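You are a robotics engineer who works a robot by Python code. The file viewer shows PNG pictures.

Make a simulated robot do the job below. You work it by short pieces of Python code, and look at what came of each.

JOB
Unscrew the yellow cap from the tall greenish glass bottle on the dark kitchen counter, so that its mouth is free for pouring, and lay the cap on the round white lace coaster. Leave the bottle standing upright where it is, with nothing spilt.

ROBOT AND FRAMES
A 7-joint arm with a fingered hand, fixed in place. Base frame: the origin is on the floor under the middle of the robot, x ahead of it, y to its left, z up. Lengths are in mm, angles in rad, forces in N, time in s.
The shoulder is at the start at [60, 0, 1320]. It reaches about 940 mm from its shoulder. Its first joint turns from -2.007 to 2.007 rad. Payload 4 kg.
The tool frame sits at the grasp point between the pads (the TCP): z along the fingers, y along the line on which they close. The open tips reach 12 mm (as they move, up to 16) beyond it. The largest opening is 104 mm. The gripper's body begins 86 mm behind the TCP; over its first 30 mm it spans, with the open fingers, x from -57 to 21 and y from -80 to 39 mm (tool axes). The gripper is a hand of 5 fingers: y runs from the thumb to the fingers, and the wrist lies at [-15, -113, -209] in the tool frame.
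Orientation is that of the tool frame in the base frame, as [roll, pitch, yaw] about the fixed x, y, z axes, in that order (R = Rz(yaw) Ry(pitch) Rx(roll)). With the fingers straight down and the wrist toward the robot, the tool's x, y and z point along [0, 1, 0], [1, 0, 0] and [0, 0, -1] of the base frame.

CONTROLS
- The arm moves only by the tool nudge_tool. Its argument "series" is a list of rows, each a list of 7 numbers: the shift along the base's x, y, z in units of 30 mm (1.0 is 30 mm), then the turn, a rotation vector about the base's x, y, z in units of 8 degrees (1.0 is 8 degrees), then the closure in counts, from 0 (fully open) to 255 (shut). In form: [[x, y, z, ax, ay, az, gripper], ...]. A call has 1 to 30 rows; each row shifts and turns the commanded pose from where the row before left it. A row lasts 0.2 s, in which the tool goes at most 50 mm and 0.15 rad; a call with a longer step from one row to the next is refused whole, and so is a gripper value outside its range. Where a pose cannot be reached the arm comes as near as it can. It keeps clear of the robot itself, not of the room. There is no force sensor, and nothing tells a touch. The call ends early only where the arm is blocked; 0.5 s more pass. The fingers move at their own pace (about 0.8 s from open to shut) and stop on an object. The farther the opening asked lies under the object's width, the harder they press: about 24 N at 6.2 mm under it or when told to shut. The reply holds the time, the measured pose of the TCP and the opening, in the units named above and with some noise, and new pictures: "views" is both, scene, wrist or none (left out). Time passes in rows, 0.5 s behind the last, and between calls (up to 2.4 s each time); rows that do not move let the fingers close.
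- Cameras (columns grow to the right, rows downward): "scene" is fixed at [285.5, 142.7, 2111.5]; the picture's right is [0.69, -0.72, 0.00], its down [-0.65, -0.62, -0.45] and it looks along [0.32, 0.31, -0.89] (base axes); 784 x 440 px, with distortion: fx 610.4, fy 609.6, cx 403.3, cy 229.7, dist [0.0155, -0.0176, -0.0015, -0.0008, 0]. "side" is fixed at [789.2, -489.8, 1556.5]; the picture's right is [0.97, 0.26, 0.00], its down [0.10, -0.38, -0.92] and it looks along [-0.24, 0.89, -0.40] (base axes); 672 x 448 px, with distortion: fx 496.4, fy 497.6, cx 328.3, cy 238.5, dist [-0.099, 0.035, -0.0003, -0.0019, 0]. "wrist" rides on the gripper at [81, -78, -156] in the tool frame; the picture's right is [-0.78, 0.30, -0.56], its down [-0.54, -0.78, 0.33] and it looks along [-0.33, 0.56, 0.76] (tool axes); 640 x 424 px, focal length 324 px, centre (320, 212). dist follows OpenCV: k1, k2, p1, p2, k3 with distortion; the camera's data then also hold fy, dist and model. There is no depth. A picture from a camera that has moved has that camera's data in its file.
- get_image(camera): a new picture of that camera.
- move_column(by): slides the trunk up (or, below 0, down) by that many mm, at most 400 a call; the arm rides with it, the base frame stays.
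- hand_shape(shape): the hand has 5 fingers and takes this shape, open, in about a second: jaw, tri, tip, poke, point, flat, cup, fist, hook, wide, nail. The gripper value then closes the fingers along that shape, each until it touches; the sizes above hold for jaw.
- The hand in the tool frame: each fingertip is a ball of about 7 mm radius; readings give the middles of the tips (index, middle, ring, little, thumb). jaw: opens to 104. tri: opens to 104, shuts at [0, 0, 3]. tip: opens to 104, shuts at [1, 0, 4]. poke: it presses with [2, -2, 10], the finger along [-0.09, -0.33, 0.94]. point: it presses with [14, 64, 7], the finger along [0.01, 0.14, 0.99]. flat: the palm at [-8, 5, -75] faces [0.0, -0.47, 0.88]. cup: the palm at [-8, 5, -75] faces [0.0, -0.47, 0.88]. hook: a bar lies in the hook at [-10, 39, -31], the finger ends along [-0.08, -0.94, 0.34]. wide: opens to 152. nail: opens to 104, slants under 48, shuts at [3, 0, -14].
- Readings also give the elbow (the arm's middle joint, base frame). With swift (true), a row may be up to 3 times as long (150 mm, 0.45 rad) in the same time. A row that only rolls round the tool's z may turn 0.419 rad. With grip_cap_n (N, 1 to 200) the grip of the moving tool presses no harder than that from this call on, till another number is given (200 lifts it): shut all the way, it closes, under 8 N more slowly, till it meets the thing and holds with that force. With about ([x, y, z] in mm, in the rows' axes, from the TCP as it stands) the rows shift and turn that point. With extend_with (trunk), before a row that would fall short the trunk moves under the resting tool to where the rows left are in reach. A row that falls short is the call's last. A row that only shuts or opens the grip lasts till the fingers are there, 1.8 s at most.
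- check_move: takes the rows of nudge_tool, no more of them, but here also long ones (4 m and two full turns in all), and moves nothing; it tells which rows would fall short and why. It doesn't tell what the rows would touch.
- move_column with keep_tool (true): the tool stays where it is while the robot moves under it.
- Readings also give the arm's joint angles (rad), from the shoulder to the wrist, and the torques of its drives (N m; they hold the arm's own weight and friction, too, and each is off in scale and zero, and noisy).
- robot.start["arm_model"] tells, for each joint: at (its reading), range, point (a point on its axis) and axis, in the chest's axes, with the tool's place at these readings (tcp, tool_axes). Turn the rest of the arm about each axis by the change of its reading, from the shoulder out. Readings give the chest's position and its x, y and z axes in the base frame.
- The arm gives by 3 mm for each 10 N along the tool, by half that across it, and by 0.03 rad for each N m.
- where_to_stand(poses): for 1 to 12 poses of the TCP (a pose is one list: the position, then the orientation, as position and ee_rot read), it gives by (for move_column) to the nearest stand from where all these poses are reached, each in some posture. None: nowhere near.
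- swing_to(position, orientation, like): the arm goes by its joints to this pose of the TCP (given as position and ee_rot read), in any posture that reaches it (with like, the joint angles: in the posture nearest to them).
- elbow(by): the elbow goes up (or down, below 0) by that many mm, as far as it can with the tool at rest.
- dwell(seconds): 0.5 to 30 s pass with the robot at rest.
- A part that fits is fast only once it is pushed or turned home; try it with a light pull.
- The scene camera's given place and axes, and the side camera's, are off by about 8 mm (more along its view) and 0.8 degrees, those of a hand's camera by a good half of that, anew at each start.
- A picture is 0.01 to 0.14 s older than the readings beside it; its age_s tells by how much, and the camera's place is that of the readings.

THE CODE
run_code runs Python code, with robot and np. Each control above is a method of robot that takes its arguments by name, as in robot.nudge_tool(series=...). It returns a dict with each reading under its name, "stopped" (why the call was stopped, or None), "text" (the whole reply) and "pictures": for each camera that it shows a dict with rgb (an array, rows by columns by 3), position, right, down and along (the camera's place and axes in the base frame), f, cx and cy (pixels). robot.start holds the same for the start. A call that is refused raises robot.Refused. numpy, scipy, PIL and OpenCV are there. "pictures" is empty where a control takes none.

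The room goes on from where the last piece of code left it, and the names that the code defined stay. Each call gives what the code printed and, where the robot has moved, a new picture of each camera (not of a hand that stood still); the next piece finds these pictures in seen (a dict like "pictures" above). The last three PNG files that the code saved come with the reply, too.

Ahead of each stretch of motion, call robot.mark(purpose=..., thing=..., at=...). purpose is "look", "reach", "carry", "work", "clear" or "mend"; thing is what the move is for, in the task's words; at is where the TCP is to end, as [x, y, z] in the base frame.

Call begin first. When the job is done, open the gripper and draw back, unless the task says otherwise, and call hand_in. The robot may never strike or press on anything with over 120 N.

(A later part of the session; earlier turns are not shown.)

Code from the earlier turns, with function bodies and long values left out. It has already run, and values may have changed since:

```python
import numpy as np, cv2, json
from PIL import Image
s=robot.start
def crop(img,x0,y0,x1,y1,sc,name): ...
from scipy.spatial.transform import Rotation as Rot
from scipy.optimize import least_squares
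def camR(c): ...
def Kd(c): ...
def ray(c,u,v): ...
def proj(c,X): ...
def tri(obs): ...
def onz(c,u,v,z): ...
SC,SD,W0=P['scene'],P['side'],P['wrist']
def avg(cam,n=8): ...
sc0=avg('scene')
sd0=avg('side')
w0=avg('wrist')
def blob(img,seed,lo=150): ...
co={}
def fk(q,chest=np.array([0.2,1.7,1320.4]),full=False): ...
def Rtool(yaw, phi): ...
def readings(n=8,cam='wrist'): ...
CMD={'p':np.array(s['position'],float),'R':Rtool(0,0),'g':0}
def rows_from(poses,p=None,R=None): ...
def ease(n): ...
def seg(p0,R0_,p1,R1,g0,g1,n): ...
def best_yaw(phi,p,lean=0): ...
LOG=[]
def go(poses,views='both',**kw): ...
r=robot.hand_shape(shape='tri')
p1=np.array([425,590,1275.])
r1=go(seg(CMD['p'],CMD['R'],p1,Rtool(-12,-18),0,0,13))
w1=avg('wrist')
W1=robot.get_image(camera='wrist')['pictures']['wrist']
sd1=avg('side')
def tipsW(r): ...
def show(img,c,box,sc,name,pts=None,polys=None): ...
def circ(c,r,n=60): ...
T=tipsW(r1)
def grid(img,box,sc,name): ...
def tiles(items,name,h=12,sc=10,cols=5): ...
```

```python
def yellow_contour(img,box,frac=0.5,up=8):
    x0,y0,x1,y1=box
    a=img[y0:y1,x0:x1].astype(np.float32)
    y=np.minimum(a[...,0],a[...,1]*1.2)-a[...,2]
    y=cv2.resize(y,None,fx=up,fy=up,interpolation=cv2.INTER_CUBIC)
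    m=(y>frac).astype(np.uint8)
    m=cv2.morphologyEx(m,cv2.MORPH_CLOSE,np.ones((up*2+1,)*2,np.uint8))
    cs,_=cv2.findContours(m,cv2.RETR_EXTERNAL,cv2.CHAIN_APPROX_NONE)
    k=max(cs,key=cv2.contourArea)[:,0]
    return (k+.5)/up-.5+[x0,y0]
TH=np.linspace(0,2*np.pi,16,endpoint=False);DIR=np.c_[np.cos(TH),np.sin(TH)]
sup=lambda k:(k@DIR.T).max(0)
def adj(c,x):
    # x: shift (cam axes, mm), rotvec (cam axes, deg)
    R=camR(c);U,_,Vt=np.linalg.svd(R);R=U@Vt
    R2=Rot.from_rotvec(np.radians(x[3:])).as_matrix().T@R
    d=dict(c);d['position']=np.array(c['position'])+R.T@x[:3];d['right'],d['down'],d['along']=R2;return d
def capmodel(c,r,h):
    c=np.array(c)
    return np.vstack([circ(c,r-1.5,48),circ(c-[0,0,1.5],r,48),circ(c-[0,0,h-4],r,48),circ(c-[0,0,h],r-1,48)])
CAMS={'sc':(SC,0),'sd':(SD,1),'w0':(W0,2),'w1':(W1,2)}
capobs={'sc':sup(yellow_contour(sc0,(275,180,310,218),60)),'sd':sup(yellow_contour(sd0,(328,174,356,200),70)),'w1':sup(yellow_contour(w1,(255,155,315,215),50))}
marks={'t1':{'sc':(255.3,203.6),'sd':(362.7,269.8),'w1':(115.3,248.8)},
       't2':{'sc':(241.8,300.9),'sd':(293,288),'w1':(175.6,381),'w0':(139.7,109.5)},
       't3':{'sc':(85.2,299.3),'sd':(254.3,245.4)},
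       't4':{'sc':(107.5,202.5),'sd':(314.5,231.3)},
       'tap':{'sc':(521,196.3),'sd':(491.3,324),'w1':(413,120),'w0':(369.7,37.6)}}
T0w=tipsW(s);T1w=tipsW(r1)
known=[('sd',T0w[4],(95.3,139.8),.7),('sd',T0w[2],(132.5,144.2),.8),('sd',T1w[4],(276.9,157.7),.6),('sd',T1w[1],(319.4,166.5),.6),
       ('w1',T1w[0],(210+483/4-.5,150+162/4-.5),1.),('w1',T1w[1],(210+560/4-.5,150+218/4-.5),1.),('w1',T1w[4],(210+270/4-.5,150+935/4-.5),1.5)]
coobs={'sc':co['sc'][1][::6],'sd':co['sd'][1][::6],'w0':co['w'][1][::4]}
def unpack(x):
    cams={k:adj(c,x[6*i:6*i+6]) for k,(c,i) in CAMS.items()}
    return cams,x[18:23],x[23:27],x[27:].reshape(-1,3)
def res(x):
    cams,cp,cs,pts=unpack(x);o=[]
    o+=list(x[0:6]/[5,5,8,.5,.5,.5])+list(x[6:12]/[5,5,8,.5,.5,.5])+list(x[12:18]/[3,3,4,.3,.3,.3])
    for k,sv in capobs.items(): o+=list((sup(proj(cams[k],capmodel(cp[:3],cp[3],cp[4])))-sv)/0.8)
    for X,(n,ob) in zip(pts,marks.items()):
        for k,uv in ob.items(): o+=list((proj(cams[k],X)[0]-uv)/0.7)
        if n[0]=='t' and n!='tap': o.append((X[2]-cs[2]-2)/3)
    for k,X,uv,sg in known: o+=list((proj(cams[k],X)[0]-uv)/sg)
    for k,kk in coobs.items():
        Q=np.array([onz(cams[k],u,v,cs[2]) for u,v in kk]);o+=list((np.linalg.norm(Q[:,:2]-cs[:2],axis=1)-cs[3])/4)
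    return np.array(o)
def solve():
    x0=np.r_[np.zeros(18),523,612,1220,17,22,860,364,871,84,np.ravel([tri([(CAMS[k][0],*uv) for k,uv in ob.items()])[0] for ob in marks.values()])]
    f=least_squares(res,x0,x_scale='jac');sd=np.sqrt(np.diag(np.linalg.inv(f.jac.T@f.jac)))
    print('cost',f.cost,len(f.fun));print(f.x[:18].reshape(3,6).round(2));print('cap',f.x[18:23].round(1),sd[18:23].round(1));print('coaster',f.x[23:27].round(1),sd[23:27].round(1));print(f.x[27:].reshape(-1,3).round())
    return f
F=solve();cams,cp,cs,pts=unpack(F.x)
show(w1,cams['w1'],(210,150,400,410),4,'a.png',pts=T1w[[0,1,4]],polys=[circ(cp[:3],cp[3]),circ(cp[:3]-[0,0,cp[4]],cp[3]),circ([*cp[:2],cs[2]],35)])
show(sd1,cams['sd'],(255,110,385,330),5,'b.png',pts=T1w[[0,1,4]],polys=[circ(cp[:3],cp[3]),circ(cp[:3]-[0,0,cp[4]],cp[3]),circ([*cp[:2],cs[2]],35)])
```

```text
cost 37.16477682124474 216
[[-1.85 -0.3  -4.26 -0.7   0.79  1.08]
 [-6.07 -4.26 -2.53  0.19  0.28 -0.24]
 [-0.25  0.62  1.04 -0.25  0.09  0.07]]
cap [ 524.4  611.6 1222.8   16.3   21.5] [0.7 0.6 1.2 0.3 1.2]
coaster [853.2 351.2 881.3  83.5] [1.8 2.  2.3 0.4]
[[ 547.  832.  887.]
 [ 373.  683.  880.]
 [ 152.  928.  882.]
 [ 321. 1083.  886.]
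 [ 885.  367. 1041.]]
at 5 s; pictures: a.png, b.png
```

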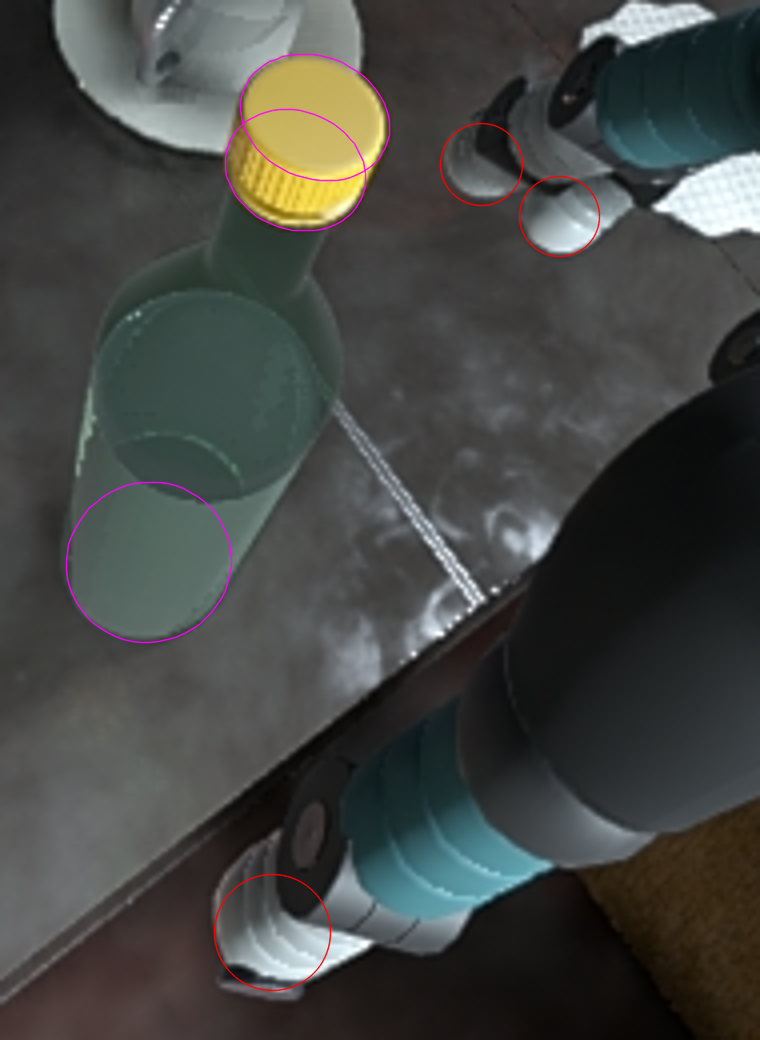

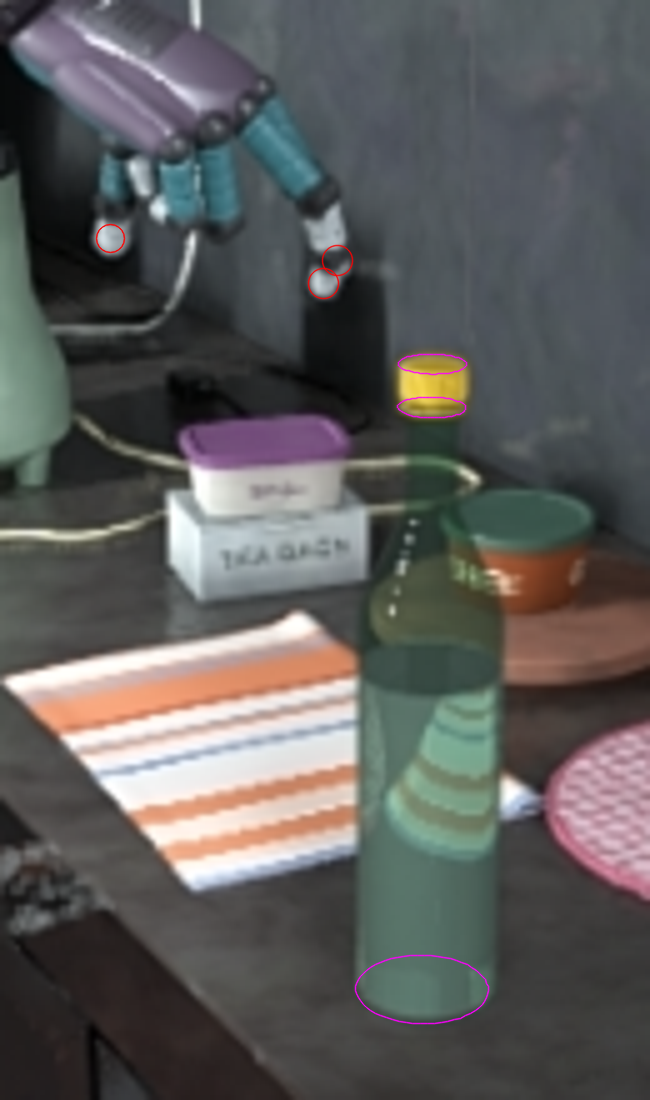

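```python
capT=cp[:3].copy()
def bez(P_,R0_,R1,g0,g1,n):
    from math import comb
    rv=Rot.from_matrix(R1@R0_.T).as_rotvec();k=len(P_)-1;out=[]
    for t in ease(n):
        p=sum(comb(k,i)*t**i*(1-t)**(k-i)*np.array(P_[i],float) for i in range(k+1))
        tr=min(1,t*1.25)
        out.append((p,Rot.from_rotvec(rv*tr).as_matrix()@R0_,g0+(g1-g0)*tr))
    return out
Rg=Rtool(-12,-10)
pg=capT+[0,0,0.5]-Rg@np.array([-0.5,0,7])*[1,1,0]-[0.7,0.7,0.7]
ps=bez([CMD['p'],[490,604,1272],pg+[0,0,45],pg],CMD['R'],Rg,0,100,9)
for p,R,g in ps: print(p.round(1),round(g))
print(robot.check_move(series=rows_from(ps))['text'])
robot.mark(purpose='reach',thing='yellow cap',at=[float(a) for a in pg])
r2=go(ps)
w2=avg('wrist');W2=robot.get_image(camera='wrist')['pictures']['wrist'];sd2=avg('side')
T2w=tipsW(r2);print(T2w.round(1))
c2=adj(W2,F.x[12:18])
show(w2,c2,(220,180,420,400),5,'a.png',pts=T2w[[0,1,4]],polys=[circ(cp[:3],cp[3]),circ(cp[:3]-[0,0,cp[4]],cp[3]),circ([*cp[:2],cs[2]],35)])
show(sd2,cams['sd'],(300,130,385,220),10,'b.png',pts=T2w[[0,1,4]],polys=[circ(cp[:3],cp[3]),circ(cp[:3]-[0,0,cp[4]],cp[3])])
```

```text
[ 438.3  592.9 1274.3] 9
[ 455.3  596.5 1273.2] 21
[ 473.8  600.3 1271. ] 36
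[ 491.1  603.8 1267.3] 54
[ 505.2  606.7 1261.2] 71
[ 515.   608.6 1252.6] 89
[ 520.7  609.7 1242.2] 100
[ 523.   610.1 1231.6] 100
[ 523.5  610.2 1222.6] 100
every row is in reach
fingertips at the last pose, as now bent (base frame): [[582.0, 607.0, 1222.0], [579.0, 589.0, 1218.0], [509.0, 577.0, 1273.0], [506.0, 566.0, 1278.0], [465.0, 622.0, 1221.0]]
stopped None t 7.4 pos [523.4, 609.7, 1222.3] err [-0.1 -0.5 -0.3] roterr [-0.0049  0.0036  0.0011] open 63.1
 q [-1.04, 1.175, -0.003, 0.469, -0.6, 1.182, 1.449] tau [1.08, -24.94, 1.29, -7.42, -0.75, -0.59, -0.18] chest [1.9, 3.7, 1320.1] elbow [221.4, 279.6, 1454.9]
 tips [[8.0, 39.4, 3.9], [-8.6, 38.8, 3.8], [-25.5, -6.9, -55.2], [-36.2, -8.1, -62.1], [-0.5, -38.9, 2.2]]
[[ 563.7  609.9 1219.7]
 [ 559.7  594.  1217. ]
 [ 509.7  577.4 1272.4]
 [ 506.1  566.2 1277.4]
 [ 485.3  617.6 1220.1]]
at 7 s; pictures: scene, wrist, side, a.png, b.png
```

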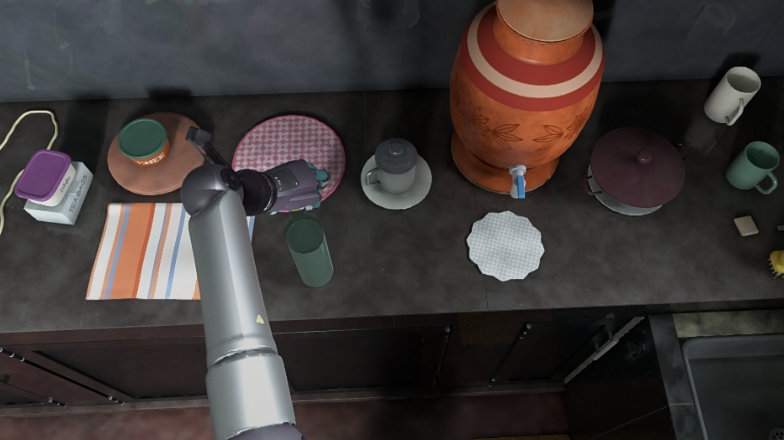

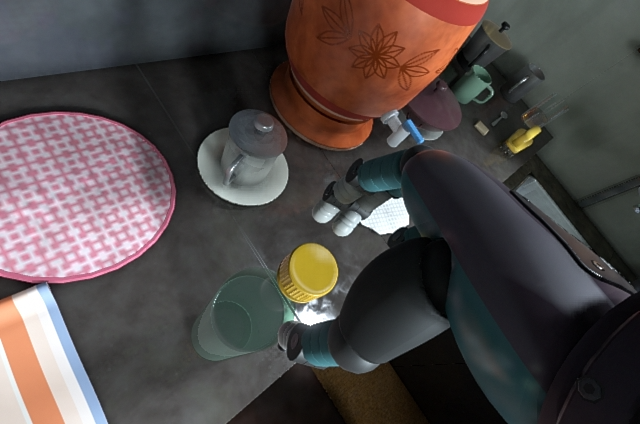

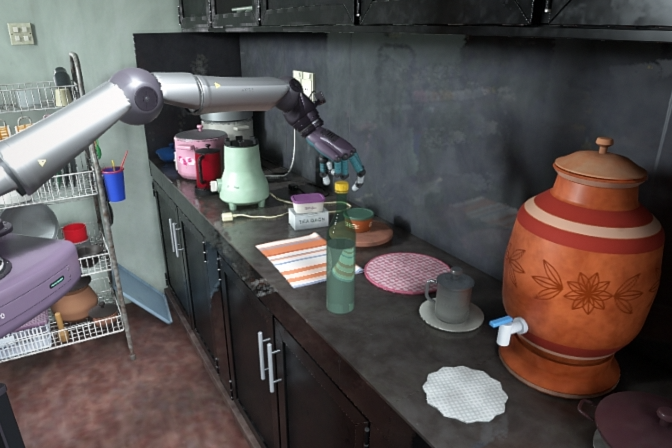

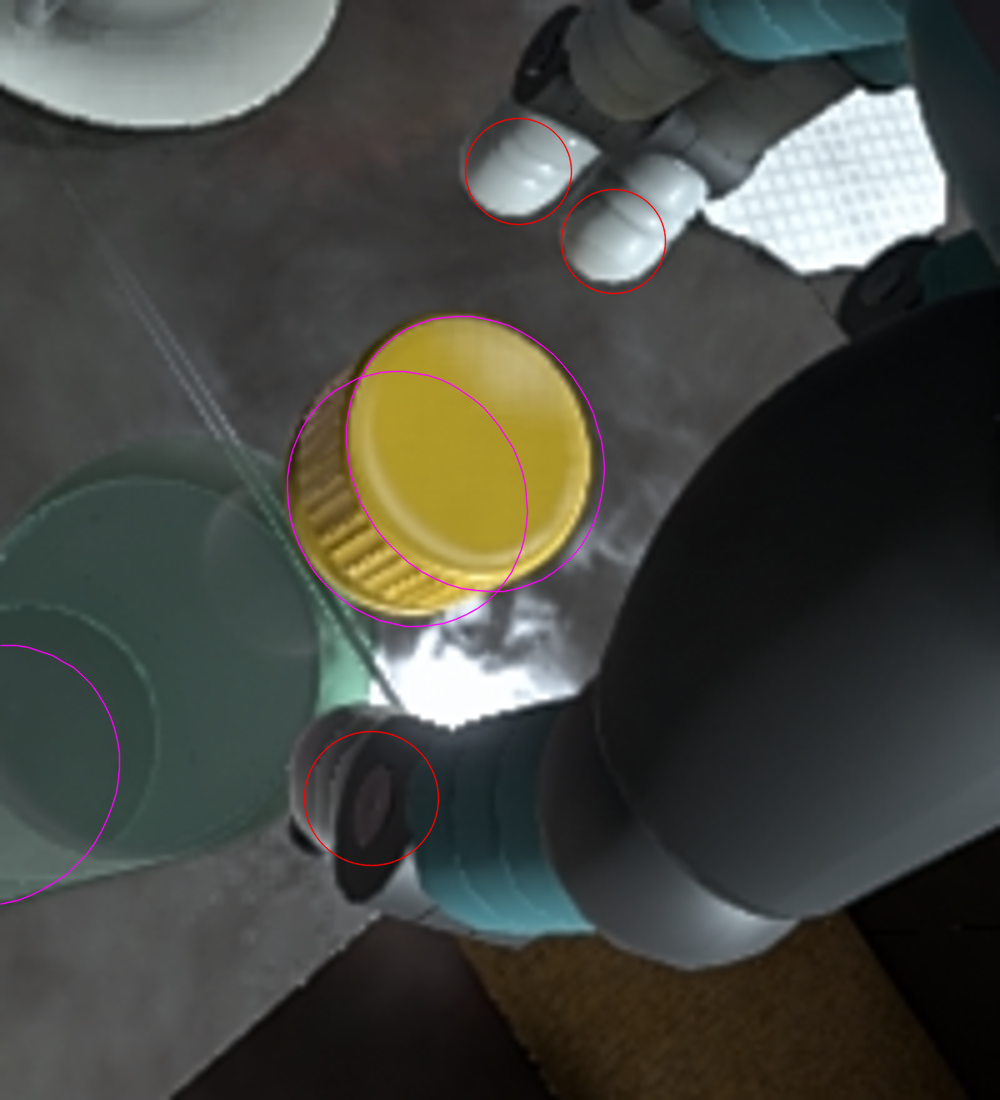

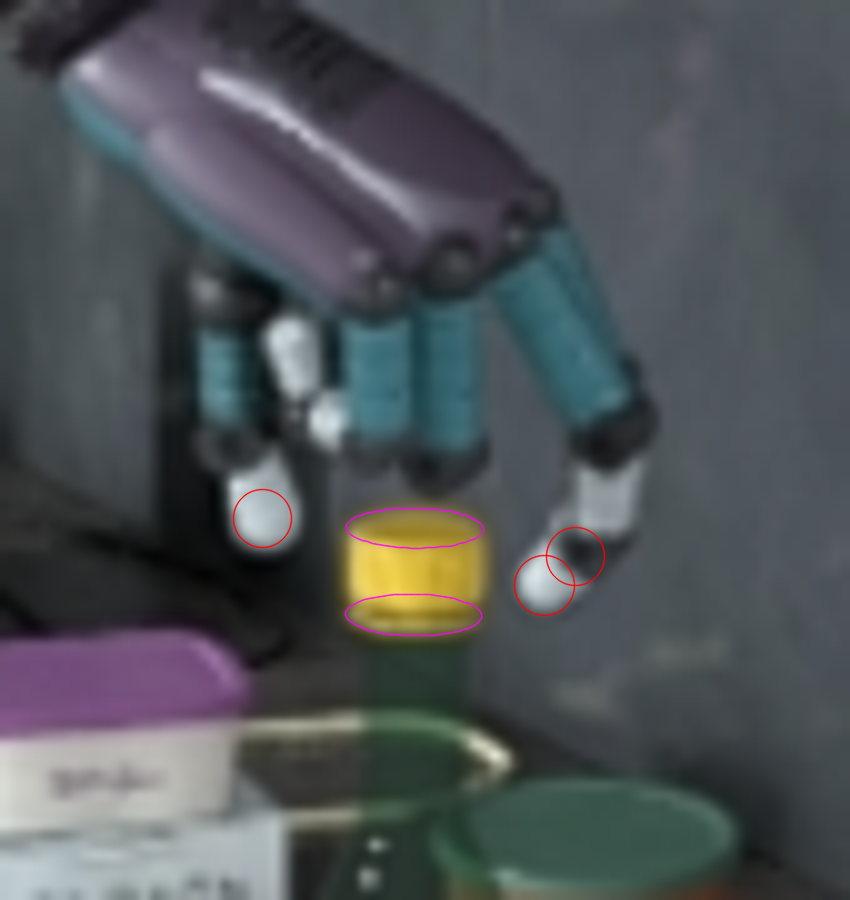

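```python
CAMS['w2']=(W2,2)
capobs['w2']=sup(yellow_contour(w2,(268,232,350,312),30))
known+=[('w2',T2w[0],(220+514/5-.5,180+165/5-.5),.7),('w2',T2w[1],(220+614/5-.5,180+233/5-.5),.7),('sd',T2w[4],(300+264/10-.5,130+520/10-.5),.5),('sd',T2w[1],(300+545/10-.5,130+582/10-.5),.5)]
F=solve();cams,cp,cs,pts=unpack(F.x)
show(w2,cams['w2'],(220,180,420,400),5,'a.png',pts=T2w[[0,1,4]],polys=[circ(cp[:3],cp[3]),circ(cp[:3]-[0,0,cp[4]],cp[3]),circ([*cp[:2],cs[2]],35)])
R2=Rot.from_euler('xyz',r2['ee_rot']).as_matrix()
print('cap mid in tool',R2.T@(cp[:3]-[0,0,7]-r2['position']))
a=w2[260:370,180:300].astype(float);a=np.clip((a-35)*2.6,0,255).astype(np.uint8)
Image.fromarray(a).resize((960,880),Image.BICUBIC).save('b.png')
```

```text
cost 46.83398074580596 240
[[-0.23  0.35 -3.42 -0.67  0.7   1.06]
 [-5.95 -4.56 -2.91  0.15  0.27 -0.21]
 [ 0.41  1.39  1.13 -0.21 -0.06  0.08]]
cap [ 524.5  611.7 1222.5   16.3   22.7] [0.4 0.4 0.8 0.2 0.9]
coaster [853.4 352.2 879.7  83.5] [1.6 1.7 1.7 0.4]
[[ 547.  834.  886.]
 [ 373.  684.  879.]
 [ 151.  929.  880.]
 [ 321. 1085.  885.]
 [ 885.  367. 1040.]]
cap mid in tool [1.04358466 0.6342887  7.07380383]
at 7 s; pictures: a.png, b.png
```

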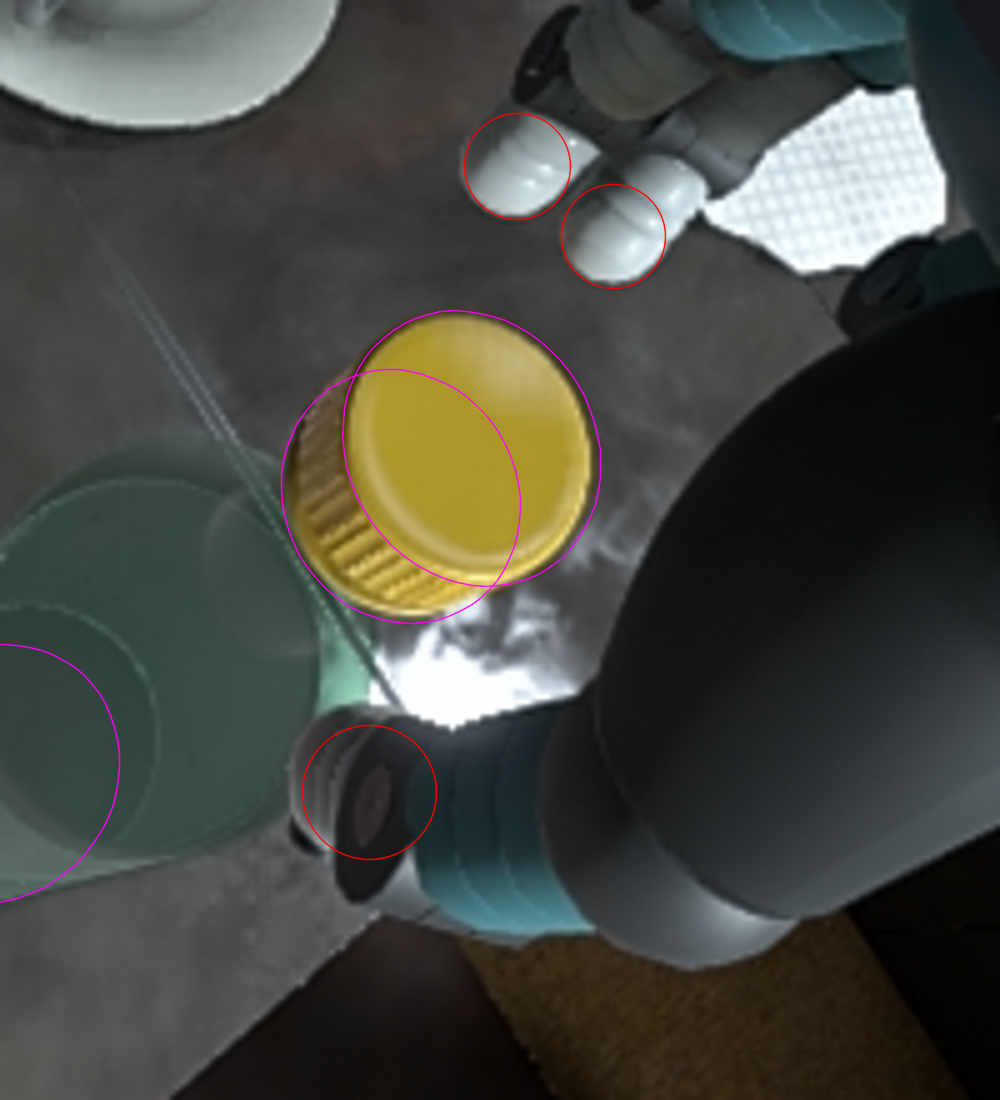

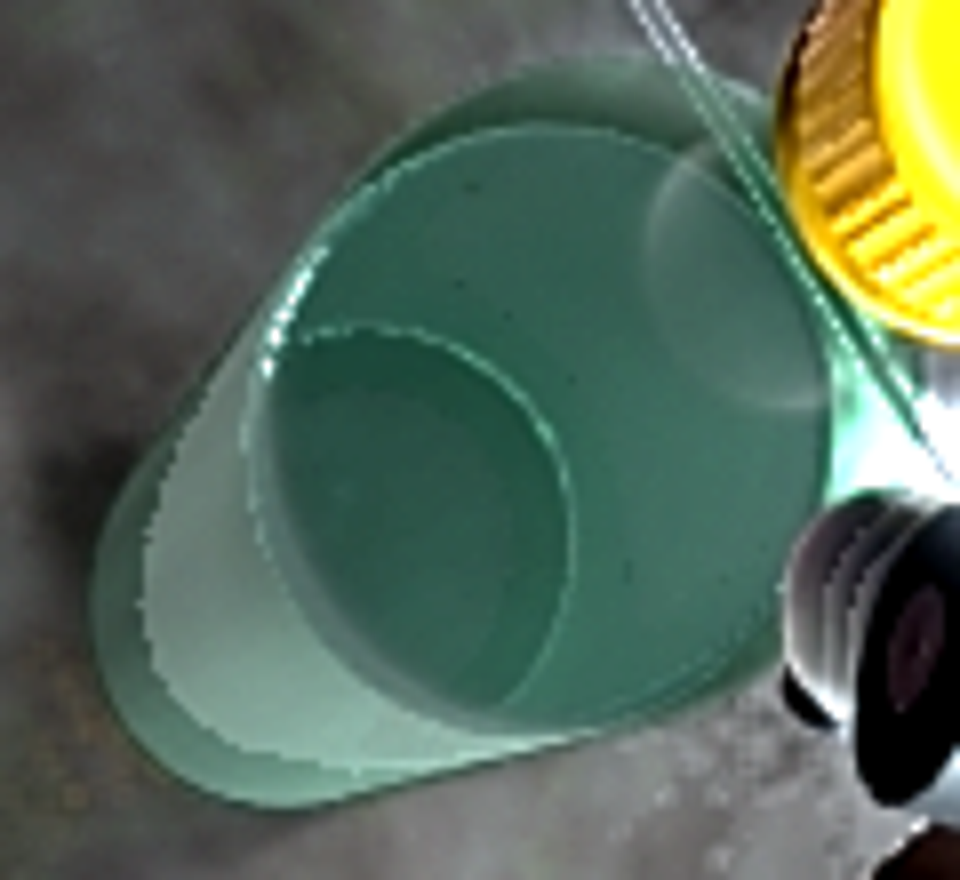

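```python
w2=avg('wrist',24);sd2=avg('side',16);sc2=avg('scene',16)
capT=cp[:3].copy()
GC=np.array([-0.3,0.5,3.2])   # grip centre in the tool frame
def tcp_for(R,depth,axis=None):
    a=capT if axis is None else axis
    return a-[0,0,depth]-R@GC
pg=tcp_for(Rg,6.5)+[0,0.3,0];print(pg,CMD['p'])
robot.mark(purpose='reach',thing='yellow cap',at=[float(a) for a in pg])
p0=CMD['p']
r3=go([(p0+(pg-p0)*.6,Rg,130),(pg,Rg,152),(pg,Rg,165),(pg,Rg,178),(pg,Rg,255),(pg,Rg,255)])
w3=avg('wrist');W3=robot.get_image(camera='wrist')['pictures']['wrist'];sd3=avg('side')
T3w=tipsW(r3);print(T3w.round(1))
def view(w,W,sd,r):
    T=tipsW(r);pl=[circ(capT,cp[3]),circ(capT-[0,0,cp[4]],cp[3]),circ([*capT[:2],cs[2]],35)]
    show(w,adj(W,F.x[12:18]),(170,190,390,380),5,'a.png',pts=T[[0,1,4]],polys=pl)
    show(sd,cams['sd'],(300,140,385,320),7,'b.png',pts=T[[0,1,4]],polys=pl)
view(w3,W3,sd3,r3)
```

```text
[ 523.91930428  611.89232641 1219.20438254] [ 523.54727354  610.19496498 1222.61307877]
stopped None t 10.5 pos [523.5, 611.6, 1219.3] err [-0.4 -0.3  0.1] roterr [-0.0049  0.0036  0.0031] open 24.6
 q [-1.042, 1.183, -0.005, 0.463, -0.6, 1.18, 1.45] tau [1.96, -25.35, 1.09, -7.15, -0.89, -0.52, -0.2] chest [1.8, 3.9, 1320.1] elbow [225.2, 281.6, 1452.4]
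 tips [[9.1, 19.2, 3.7], [-9.0, 20.1, 2.4], [-24.0, -3.5, -66.2], [-37.2, -4.7, -70.3], [-0.2, -18.0, 1.8]]
[[ 544.3  617.1 1217.1]
 [ 541.4  599.2 1215.4]
 [ 513.1  578.2 1280.5]
 [ 509.1  565.1 1282.4]
 [ 505.9  615.4 1217.5]]
at 10 s; pictures: scene, wrist, side, a.png, b.png
```

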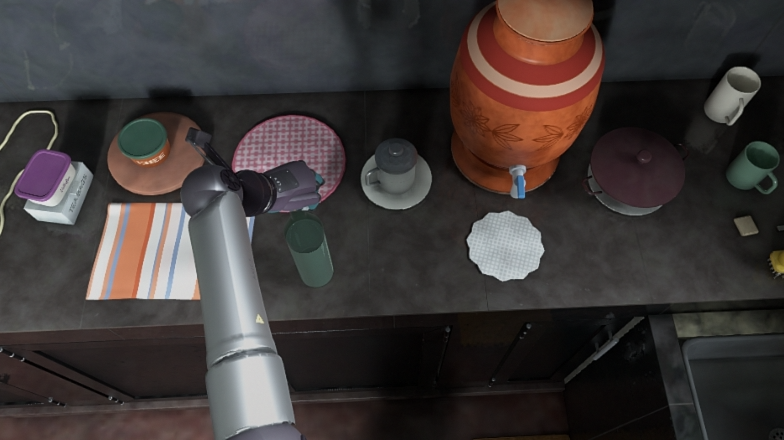

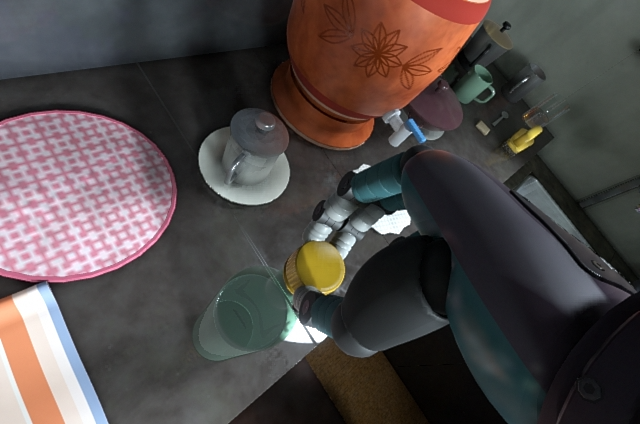

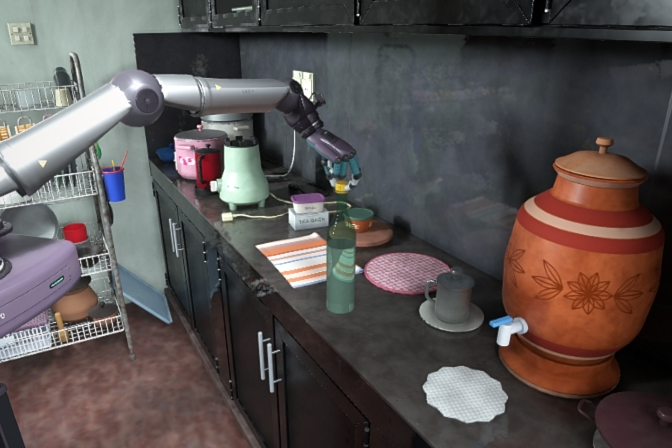

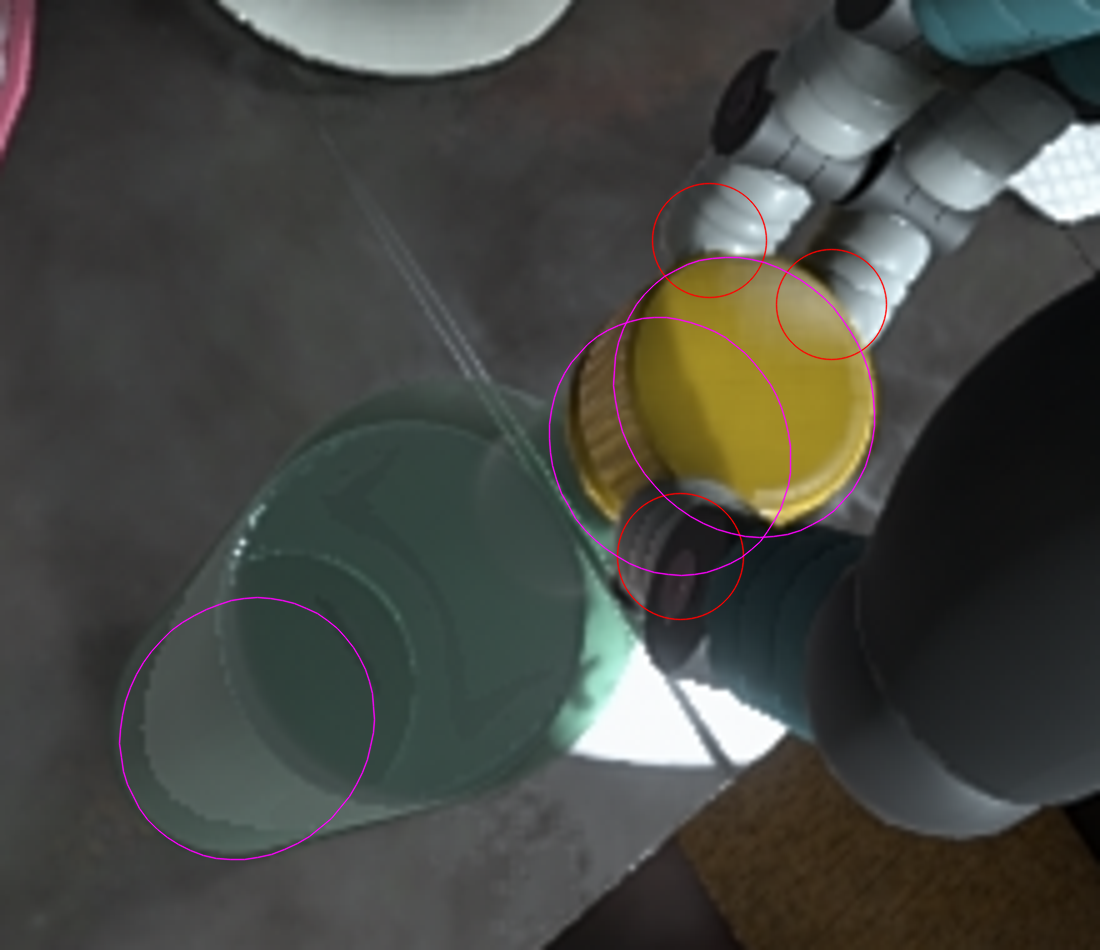

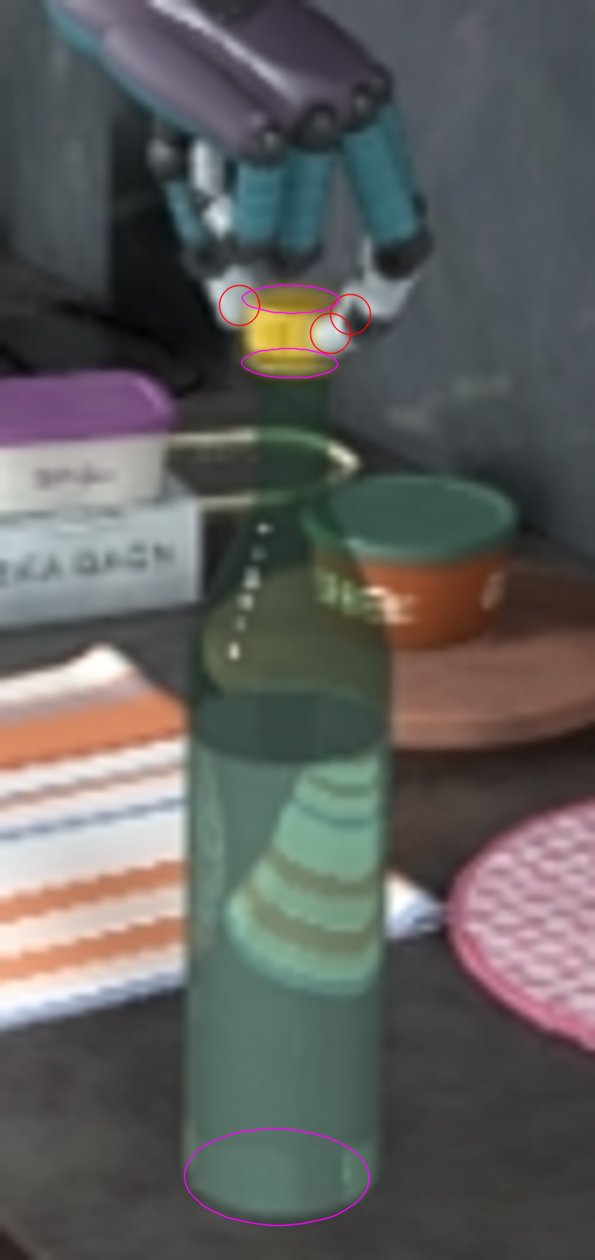

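```python
GC=np.array([-0.9,2.0,2.7])
robot.mark(purpose='work',thing='yellow cap',at=[523.0,612.5,1212.0])
pp=tcp_for(Rg,6.0+7.5)+[0.4,0.3,0];print(pp,CMD['p'])
r4=go(seg(CMD['p'],Rg,pp,Rg,255,255,3))
w4=avg('wrist',16);W4=robot.get_image(camera='wrist')['pictures']['wrist'];sd4=avg('side',16)
print(tipsW(r4).round(1));print(W3['position'],W4['position'])
def wrench(r,rref):
    q=np.array(r['joint angles']);p,R,pts_,axs=fk(q,np.array(r['chest position']),True)
    J=np.array([np.r_[np.cross(a,(p-o)/1000),a] for a,o in zip(axs,pts_)])
    return J
J=wrench(r4,r3);dt=np.array(r4['joint torques'])-r3['joint torques'];print(dt.round(2));print('per N down',(-J[:,2]).round(3));print('per Nm z',J[:,5].round(3))
view(w4,W4,sd4,r4)
```

```text
[ 522.99298645  612.86709312 1211.81616757] [ 523.91930428  611.89232641 1219.20438254]
stopped None t 11.3 pos [523.5, 612.1, 1218.7] err [ 0.5 -0.8  6.9] roterr [-0.0006 -0.0005  0.0035] open 24.7
 q [-1.044, 1.189, -0.007, 0.457, -0.602, 1.176, 1.454] tau [1.14, -18.35, 1.43, -4.34, -0.2, -0.15, -0.26] chest [0.9, 2.9, 1320.3] elbow [221.3, 281.5, 1451.4]
 tips [[9.1, 19.2, 3.7], [-9.2, 19.5, 3.1], [-24.0, -3.5, -66.2], [-37.2, -4.7, -70.3], [-0.2, -18.0, 1.8]]
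[[ 544.3  617.6 1216.6]
 [ 540.8  599.8 1214.1]
 [ 512.9  578.5 1279.7]
 [ 508.9  565.3 1281.5]
 [ 505.9  615.9 1216.9]]
[ 460.2  679.2 1386.7] [ 457.4  680.  1386.8]
[-0.82  7.    0.34  2.81  0.69  0.37 -0.06]
per N down [ 0.001  0.759  0.086  0.435  0.091  0.067 -0.015]
per Nm z [-1.     0.001  0.374 -0.005 -0.074 -0.569 -0.784]
at 11 s; pictures: scene, wrist, side, a.png, b.png
```

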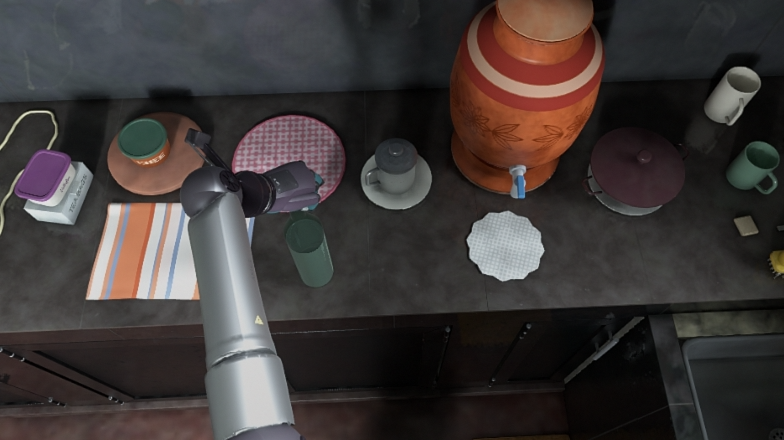

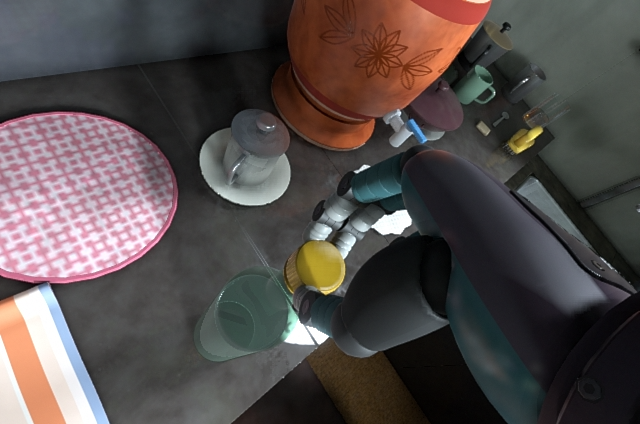

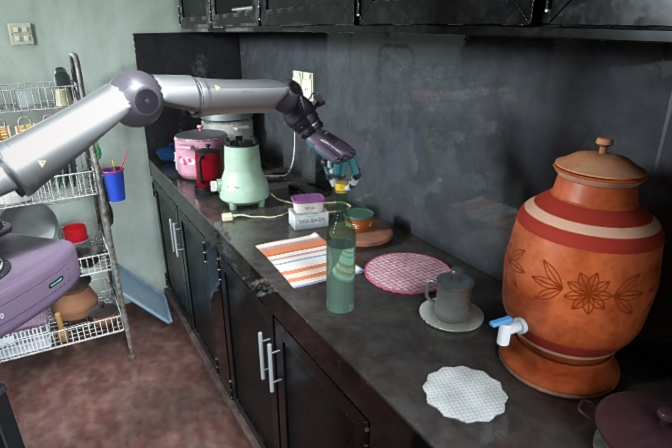

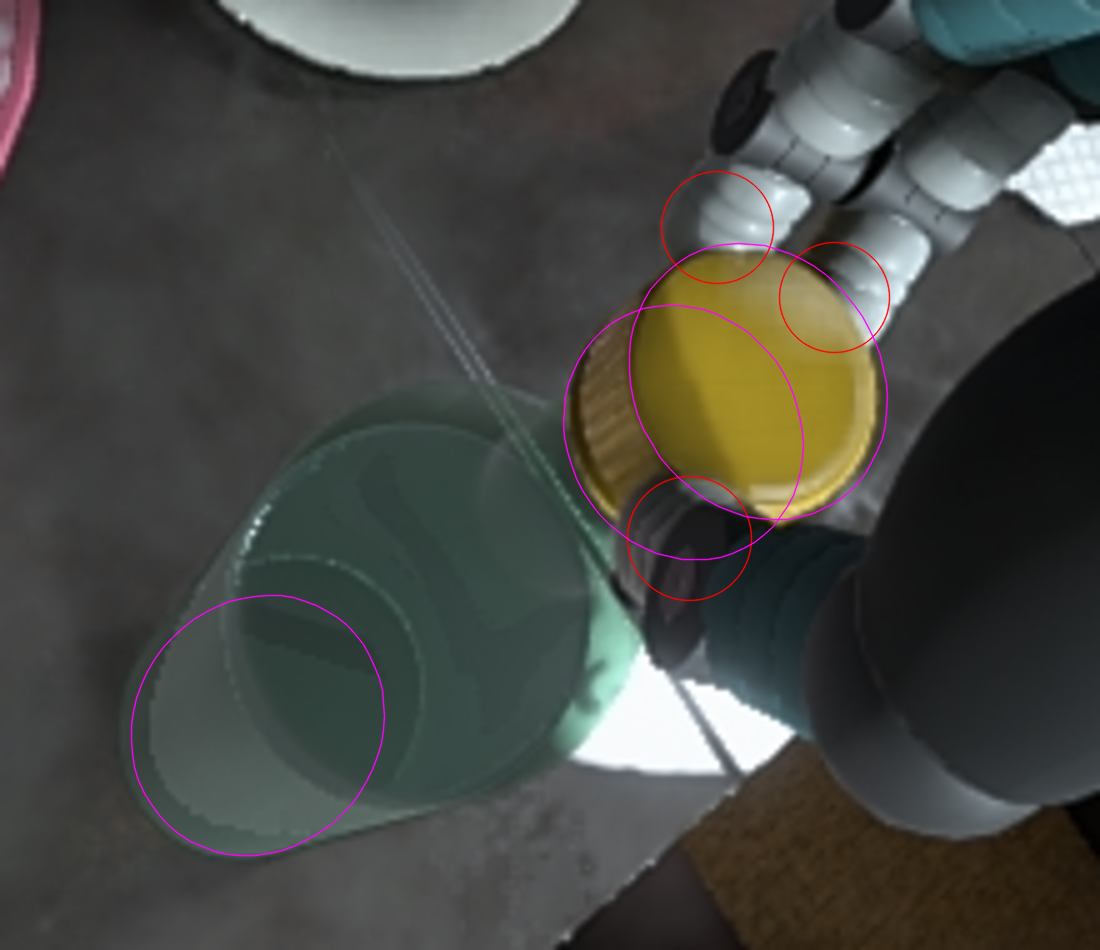

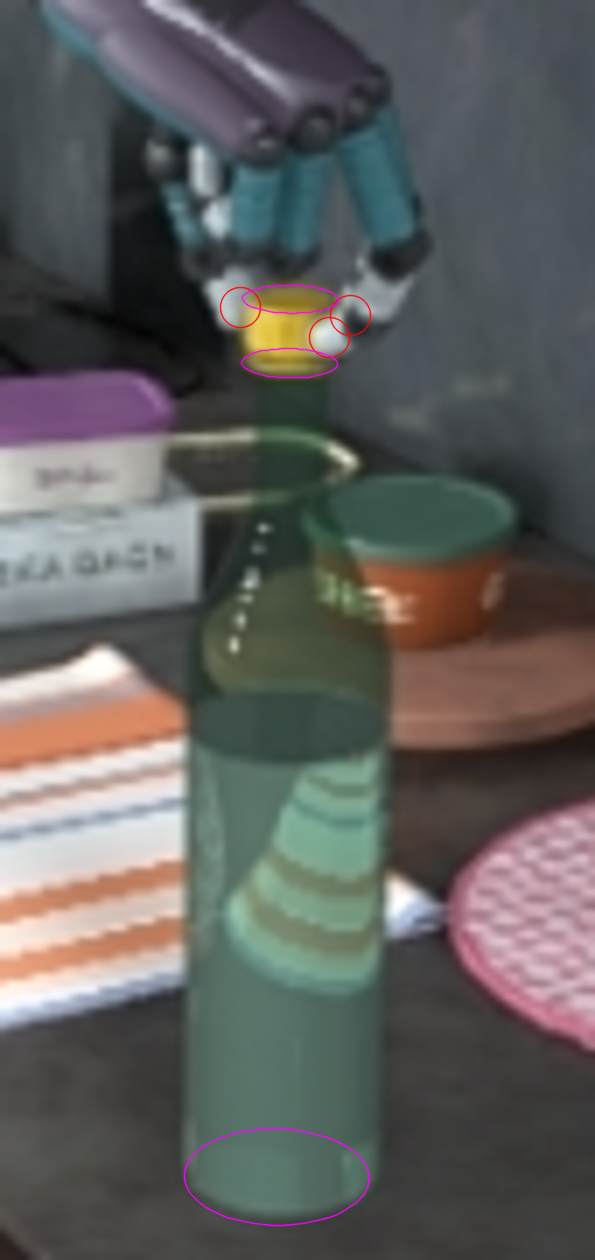

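```python
def rd(r):
    Rm=Rot.from_euler('xyz',r['ee_rot']).as_matrix()
    print('t',r['clock'],'pos',r['position'],'err',(np.array(r['position'])-CMD['p']).round(1),'roterr',Rot.from_matrix(Rm@CMD['R'].T).as_rotvec().round(4),'open',r['opening'])
    print(' q',r['joint angles'],'tau',r['joint torques'],'chest',r['chest position']);print(' tips',r['fingertips'])
r5=robot.dwell(seconds=0.5);rd(r5)
dt=np.array(r5['joint torques'])-r3['joint torques'];print(dt.round(2),(dt/-J[:,2]).round(1))
for i in range(4): print(robot.get_image(camera='wrist')['pictures']['wrist']['position'])
print(r4['pictures']['wrist']['position'])
```

```text
t 11.8 pos [523.3, 612.3, 1218.6] err [ 0.3 -0.6  6.8] roterr [-0.0001 -0.0026  0.0032] open 24.7
 q [-1.044, 1.19, -0.007, 0.456, -0.602, 1.176, 1.454] tau [1.62, -18.03, 2.0, -4.4, -0.03, -0.07, -0.3] chest [1.5, 2.4, 1319.5]
 tips [[9.1, 19.2, 3.7], [-9.2, 19.5, 3.1], [-24.0, -3.5, -66.2], [-37.2, -4.7, -70.3], [-0.2, -18.0, 1.8]]
[-0.34  7.32  0.91  2.75  0.86  0.45 -0.1 ] [-320.5    9.6   10.6    6.3    9.4    6.8    6.6]
[ 457.1  680.2 1386.7]
[ 457.1  680.2 1386.7]
[ 457.1  680.2 1386.7]
[ 457.1  680.2 1386.7]
[ 457.4  680.  1386.8]
at 12 s; pictures: scene, wrist, side
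```

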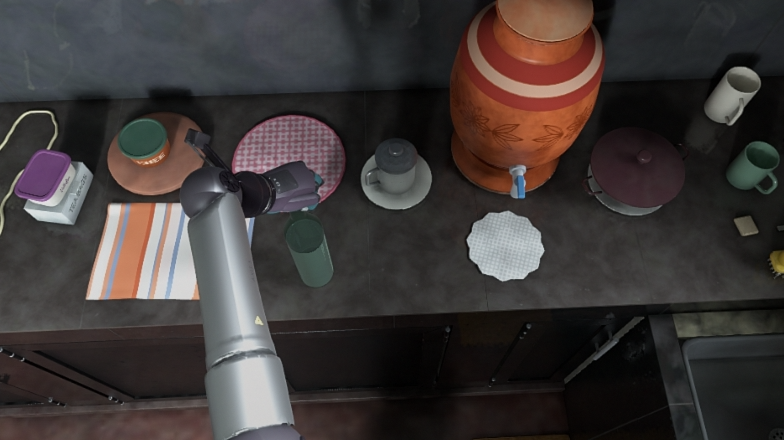

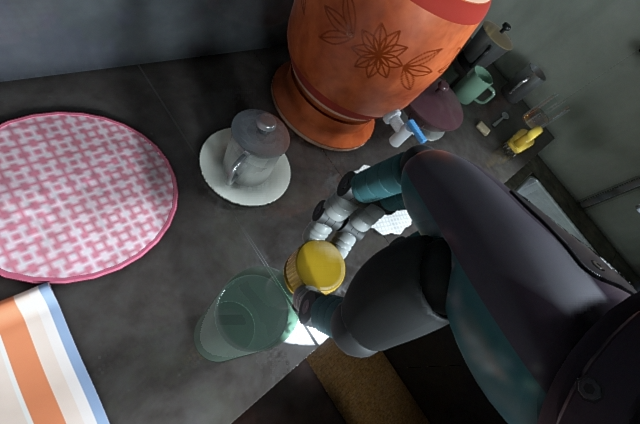

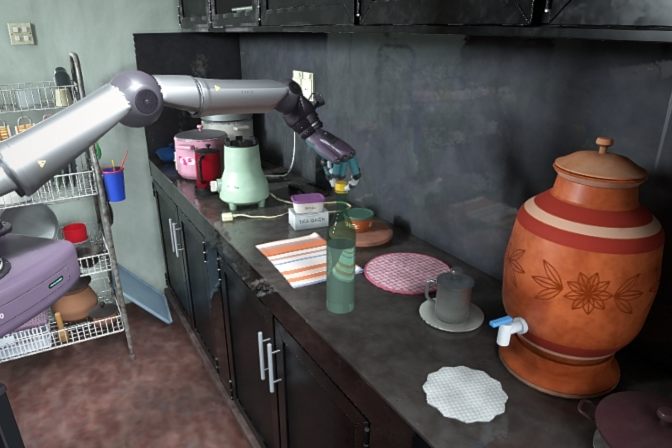

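```python
def turn_poses(y0,y1,phi,d0,d1,n,off=np.zeros(3),g=255):
    out=[]
    for t in ease(n):
        R=Rtool(y0+(y1-y0)*t,phi);out.append((tcp_for(R,d0+(d1-d0)*t)+off,R,g))
    return out
OFF=np.array([0.2,0.4,0])
r6=go(turn_poses(-12,-12,-10,13.5,26,3,OFF))
dt=np.array(r6['joint torques'])-r3['joint torques'];print(dt.round(2),(dt/-J[:,2]).round(1))
w6=avg('wrist',12);sd6=avg('side',12)
print(tipsW(r6).round(1))
if r6['position'][2]>1215.5 and r6['stopped'] is None:
    robot.mark(purpose='work',thing='yellow cap',at=[523.0,611.0,1217.0])
    r7=go(turn_poses(-12,13,-10,26,26,6,OFF))
    w7=avg('wrist',12);W7=robot.get_image(camera='wrist')['pictures']['wrist'];sd7=avg('side',12)
    print(tipsW(r7).round(1))
    view(w7,W7,sd7,r7)
    Image.fromarray(np.hstack([grid(w,(275,225,360,310),7,'') for w in (w6,w7)])).save('c.png')
```

```text
stopped None t 12.7 pos [522.1, 612.0, 1216.7] err [-0.7 -1.  17.4] roterr [ 0.0085 -0.0104  0.0051] open 25.1
 q [-1.045, 1.189, -0.012, 0.473, -0.606, 1.155, 1.468] tau [1.15, -7.6, 3.21, 2.02, 1.17, 0.6, -0.47] chest [-0.1, 2.3, 1319.8] elbow [225.3, 280.6, 1451.6]
 tips [[9.1, 19.2, 3.7], [-9.2, 19.5, 3.1], [-24.0, -3.5, -66.2], [-37.2, -4.7, -70.3], [0.3, -18.0, 2.0]]
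[-0.81 17.75  2.12  9.17  2.06  1.12 -0.27] [-763.6   23.4   24.7   21.1   22.6   16.8   17.8]
[[ 542.9  617.5 1214.9]
 [ 539.5  599.7 1212.1]
 [ 510.9  577.8 1277.3]
 [ 506.9  564.6 1278.9]
 [ 504.6  616.3 1214.6]]
stopped None t 14.5 pos [524.2, 610.2, 1215.4] err [ 1.6 -1.9 16.1] roterr [ 0.0109 -0.0142 -0.0046] open 25.5
 q [-0.93, 1.047, 0.117, 0.75, -0.588, 0.805, 1.093] tau [-0.46, -8.59, 4.13, 2.37, 0.92, 0.91, -0.63] chest [0.5, 0.8, 1318.4] elbow [242.5, 243.4, 1497.1]
 tips [[8.5, 19.5, 3.7], [-9.2, 17.4, 1.8], [-24.0, -3.5, -66.2], [-37.2, -4.7, -70.3], [7.5, -17.6, 1.7]]
[[ 541.3  623.3 1213.6]
 [ 543.1  605.5 1212.2]
 [ 527.7  574.5 1276.1]
 [ 529.5  560.8 1277.7]
 [ 505.3  613.8 1214.8]]
at 15 s; pictures: scene, wrist, side, a.png, b.png, c.png
```

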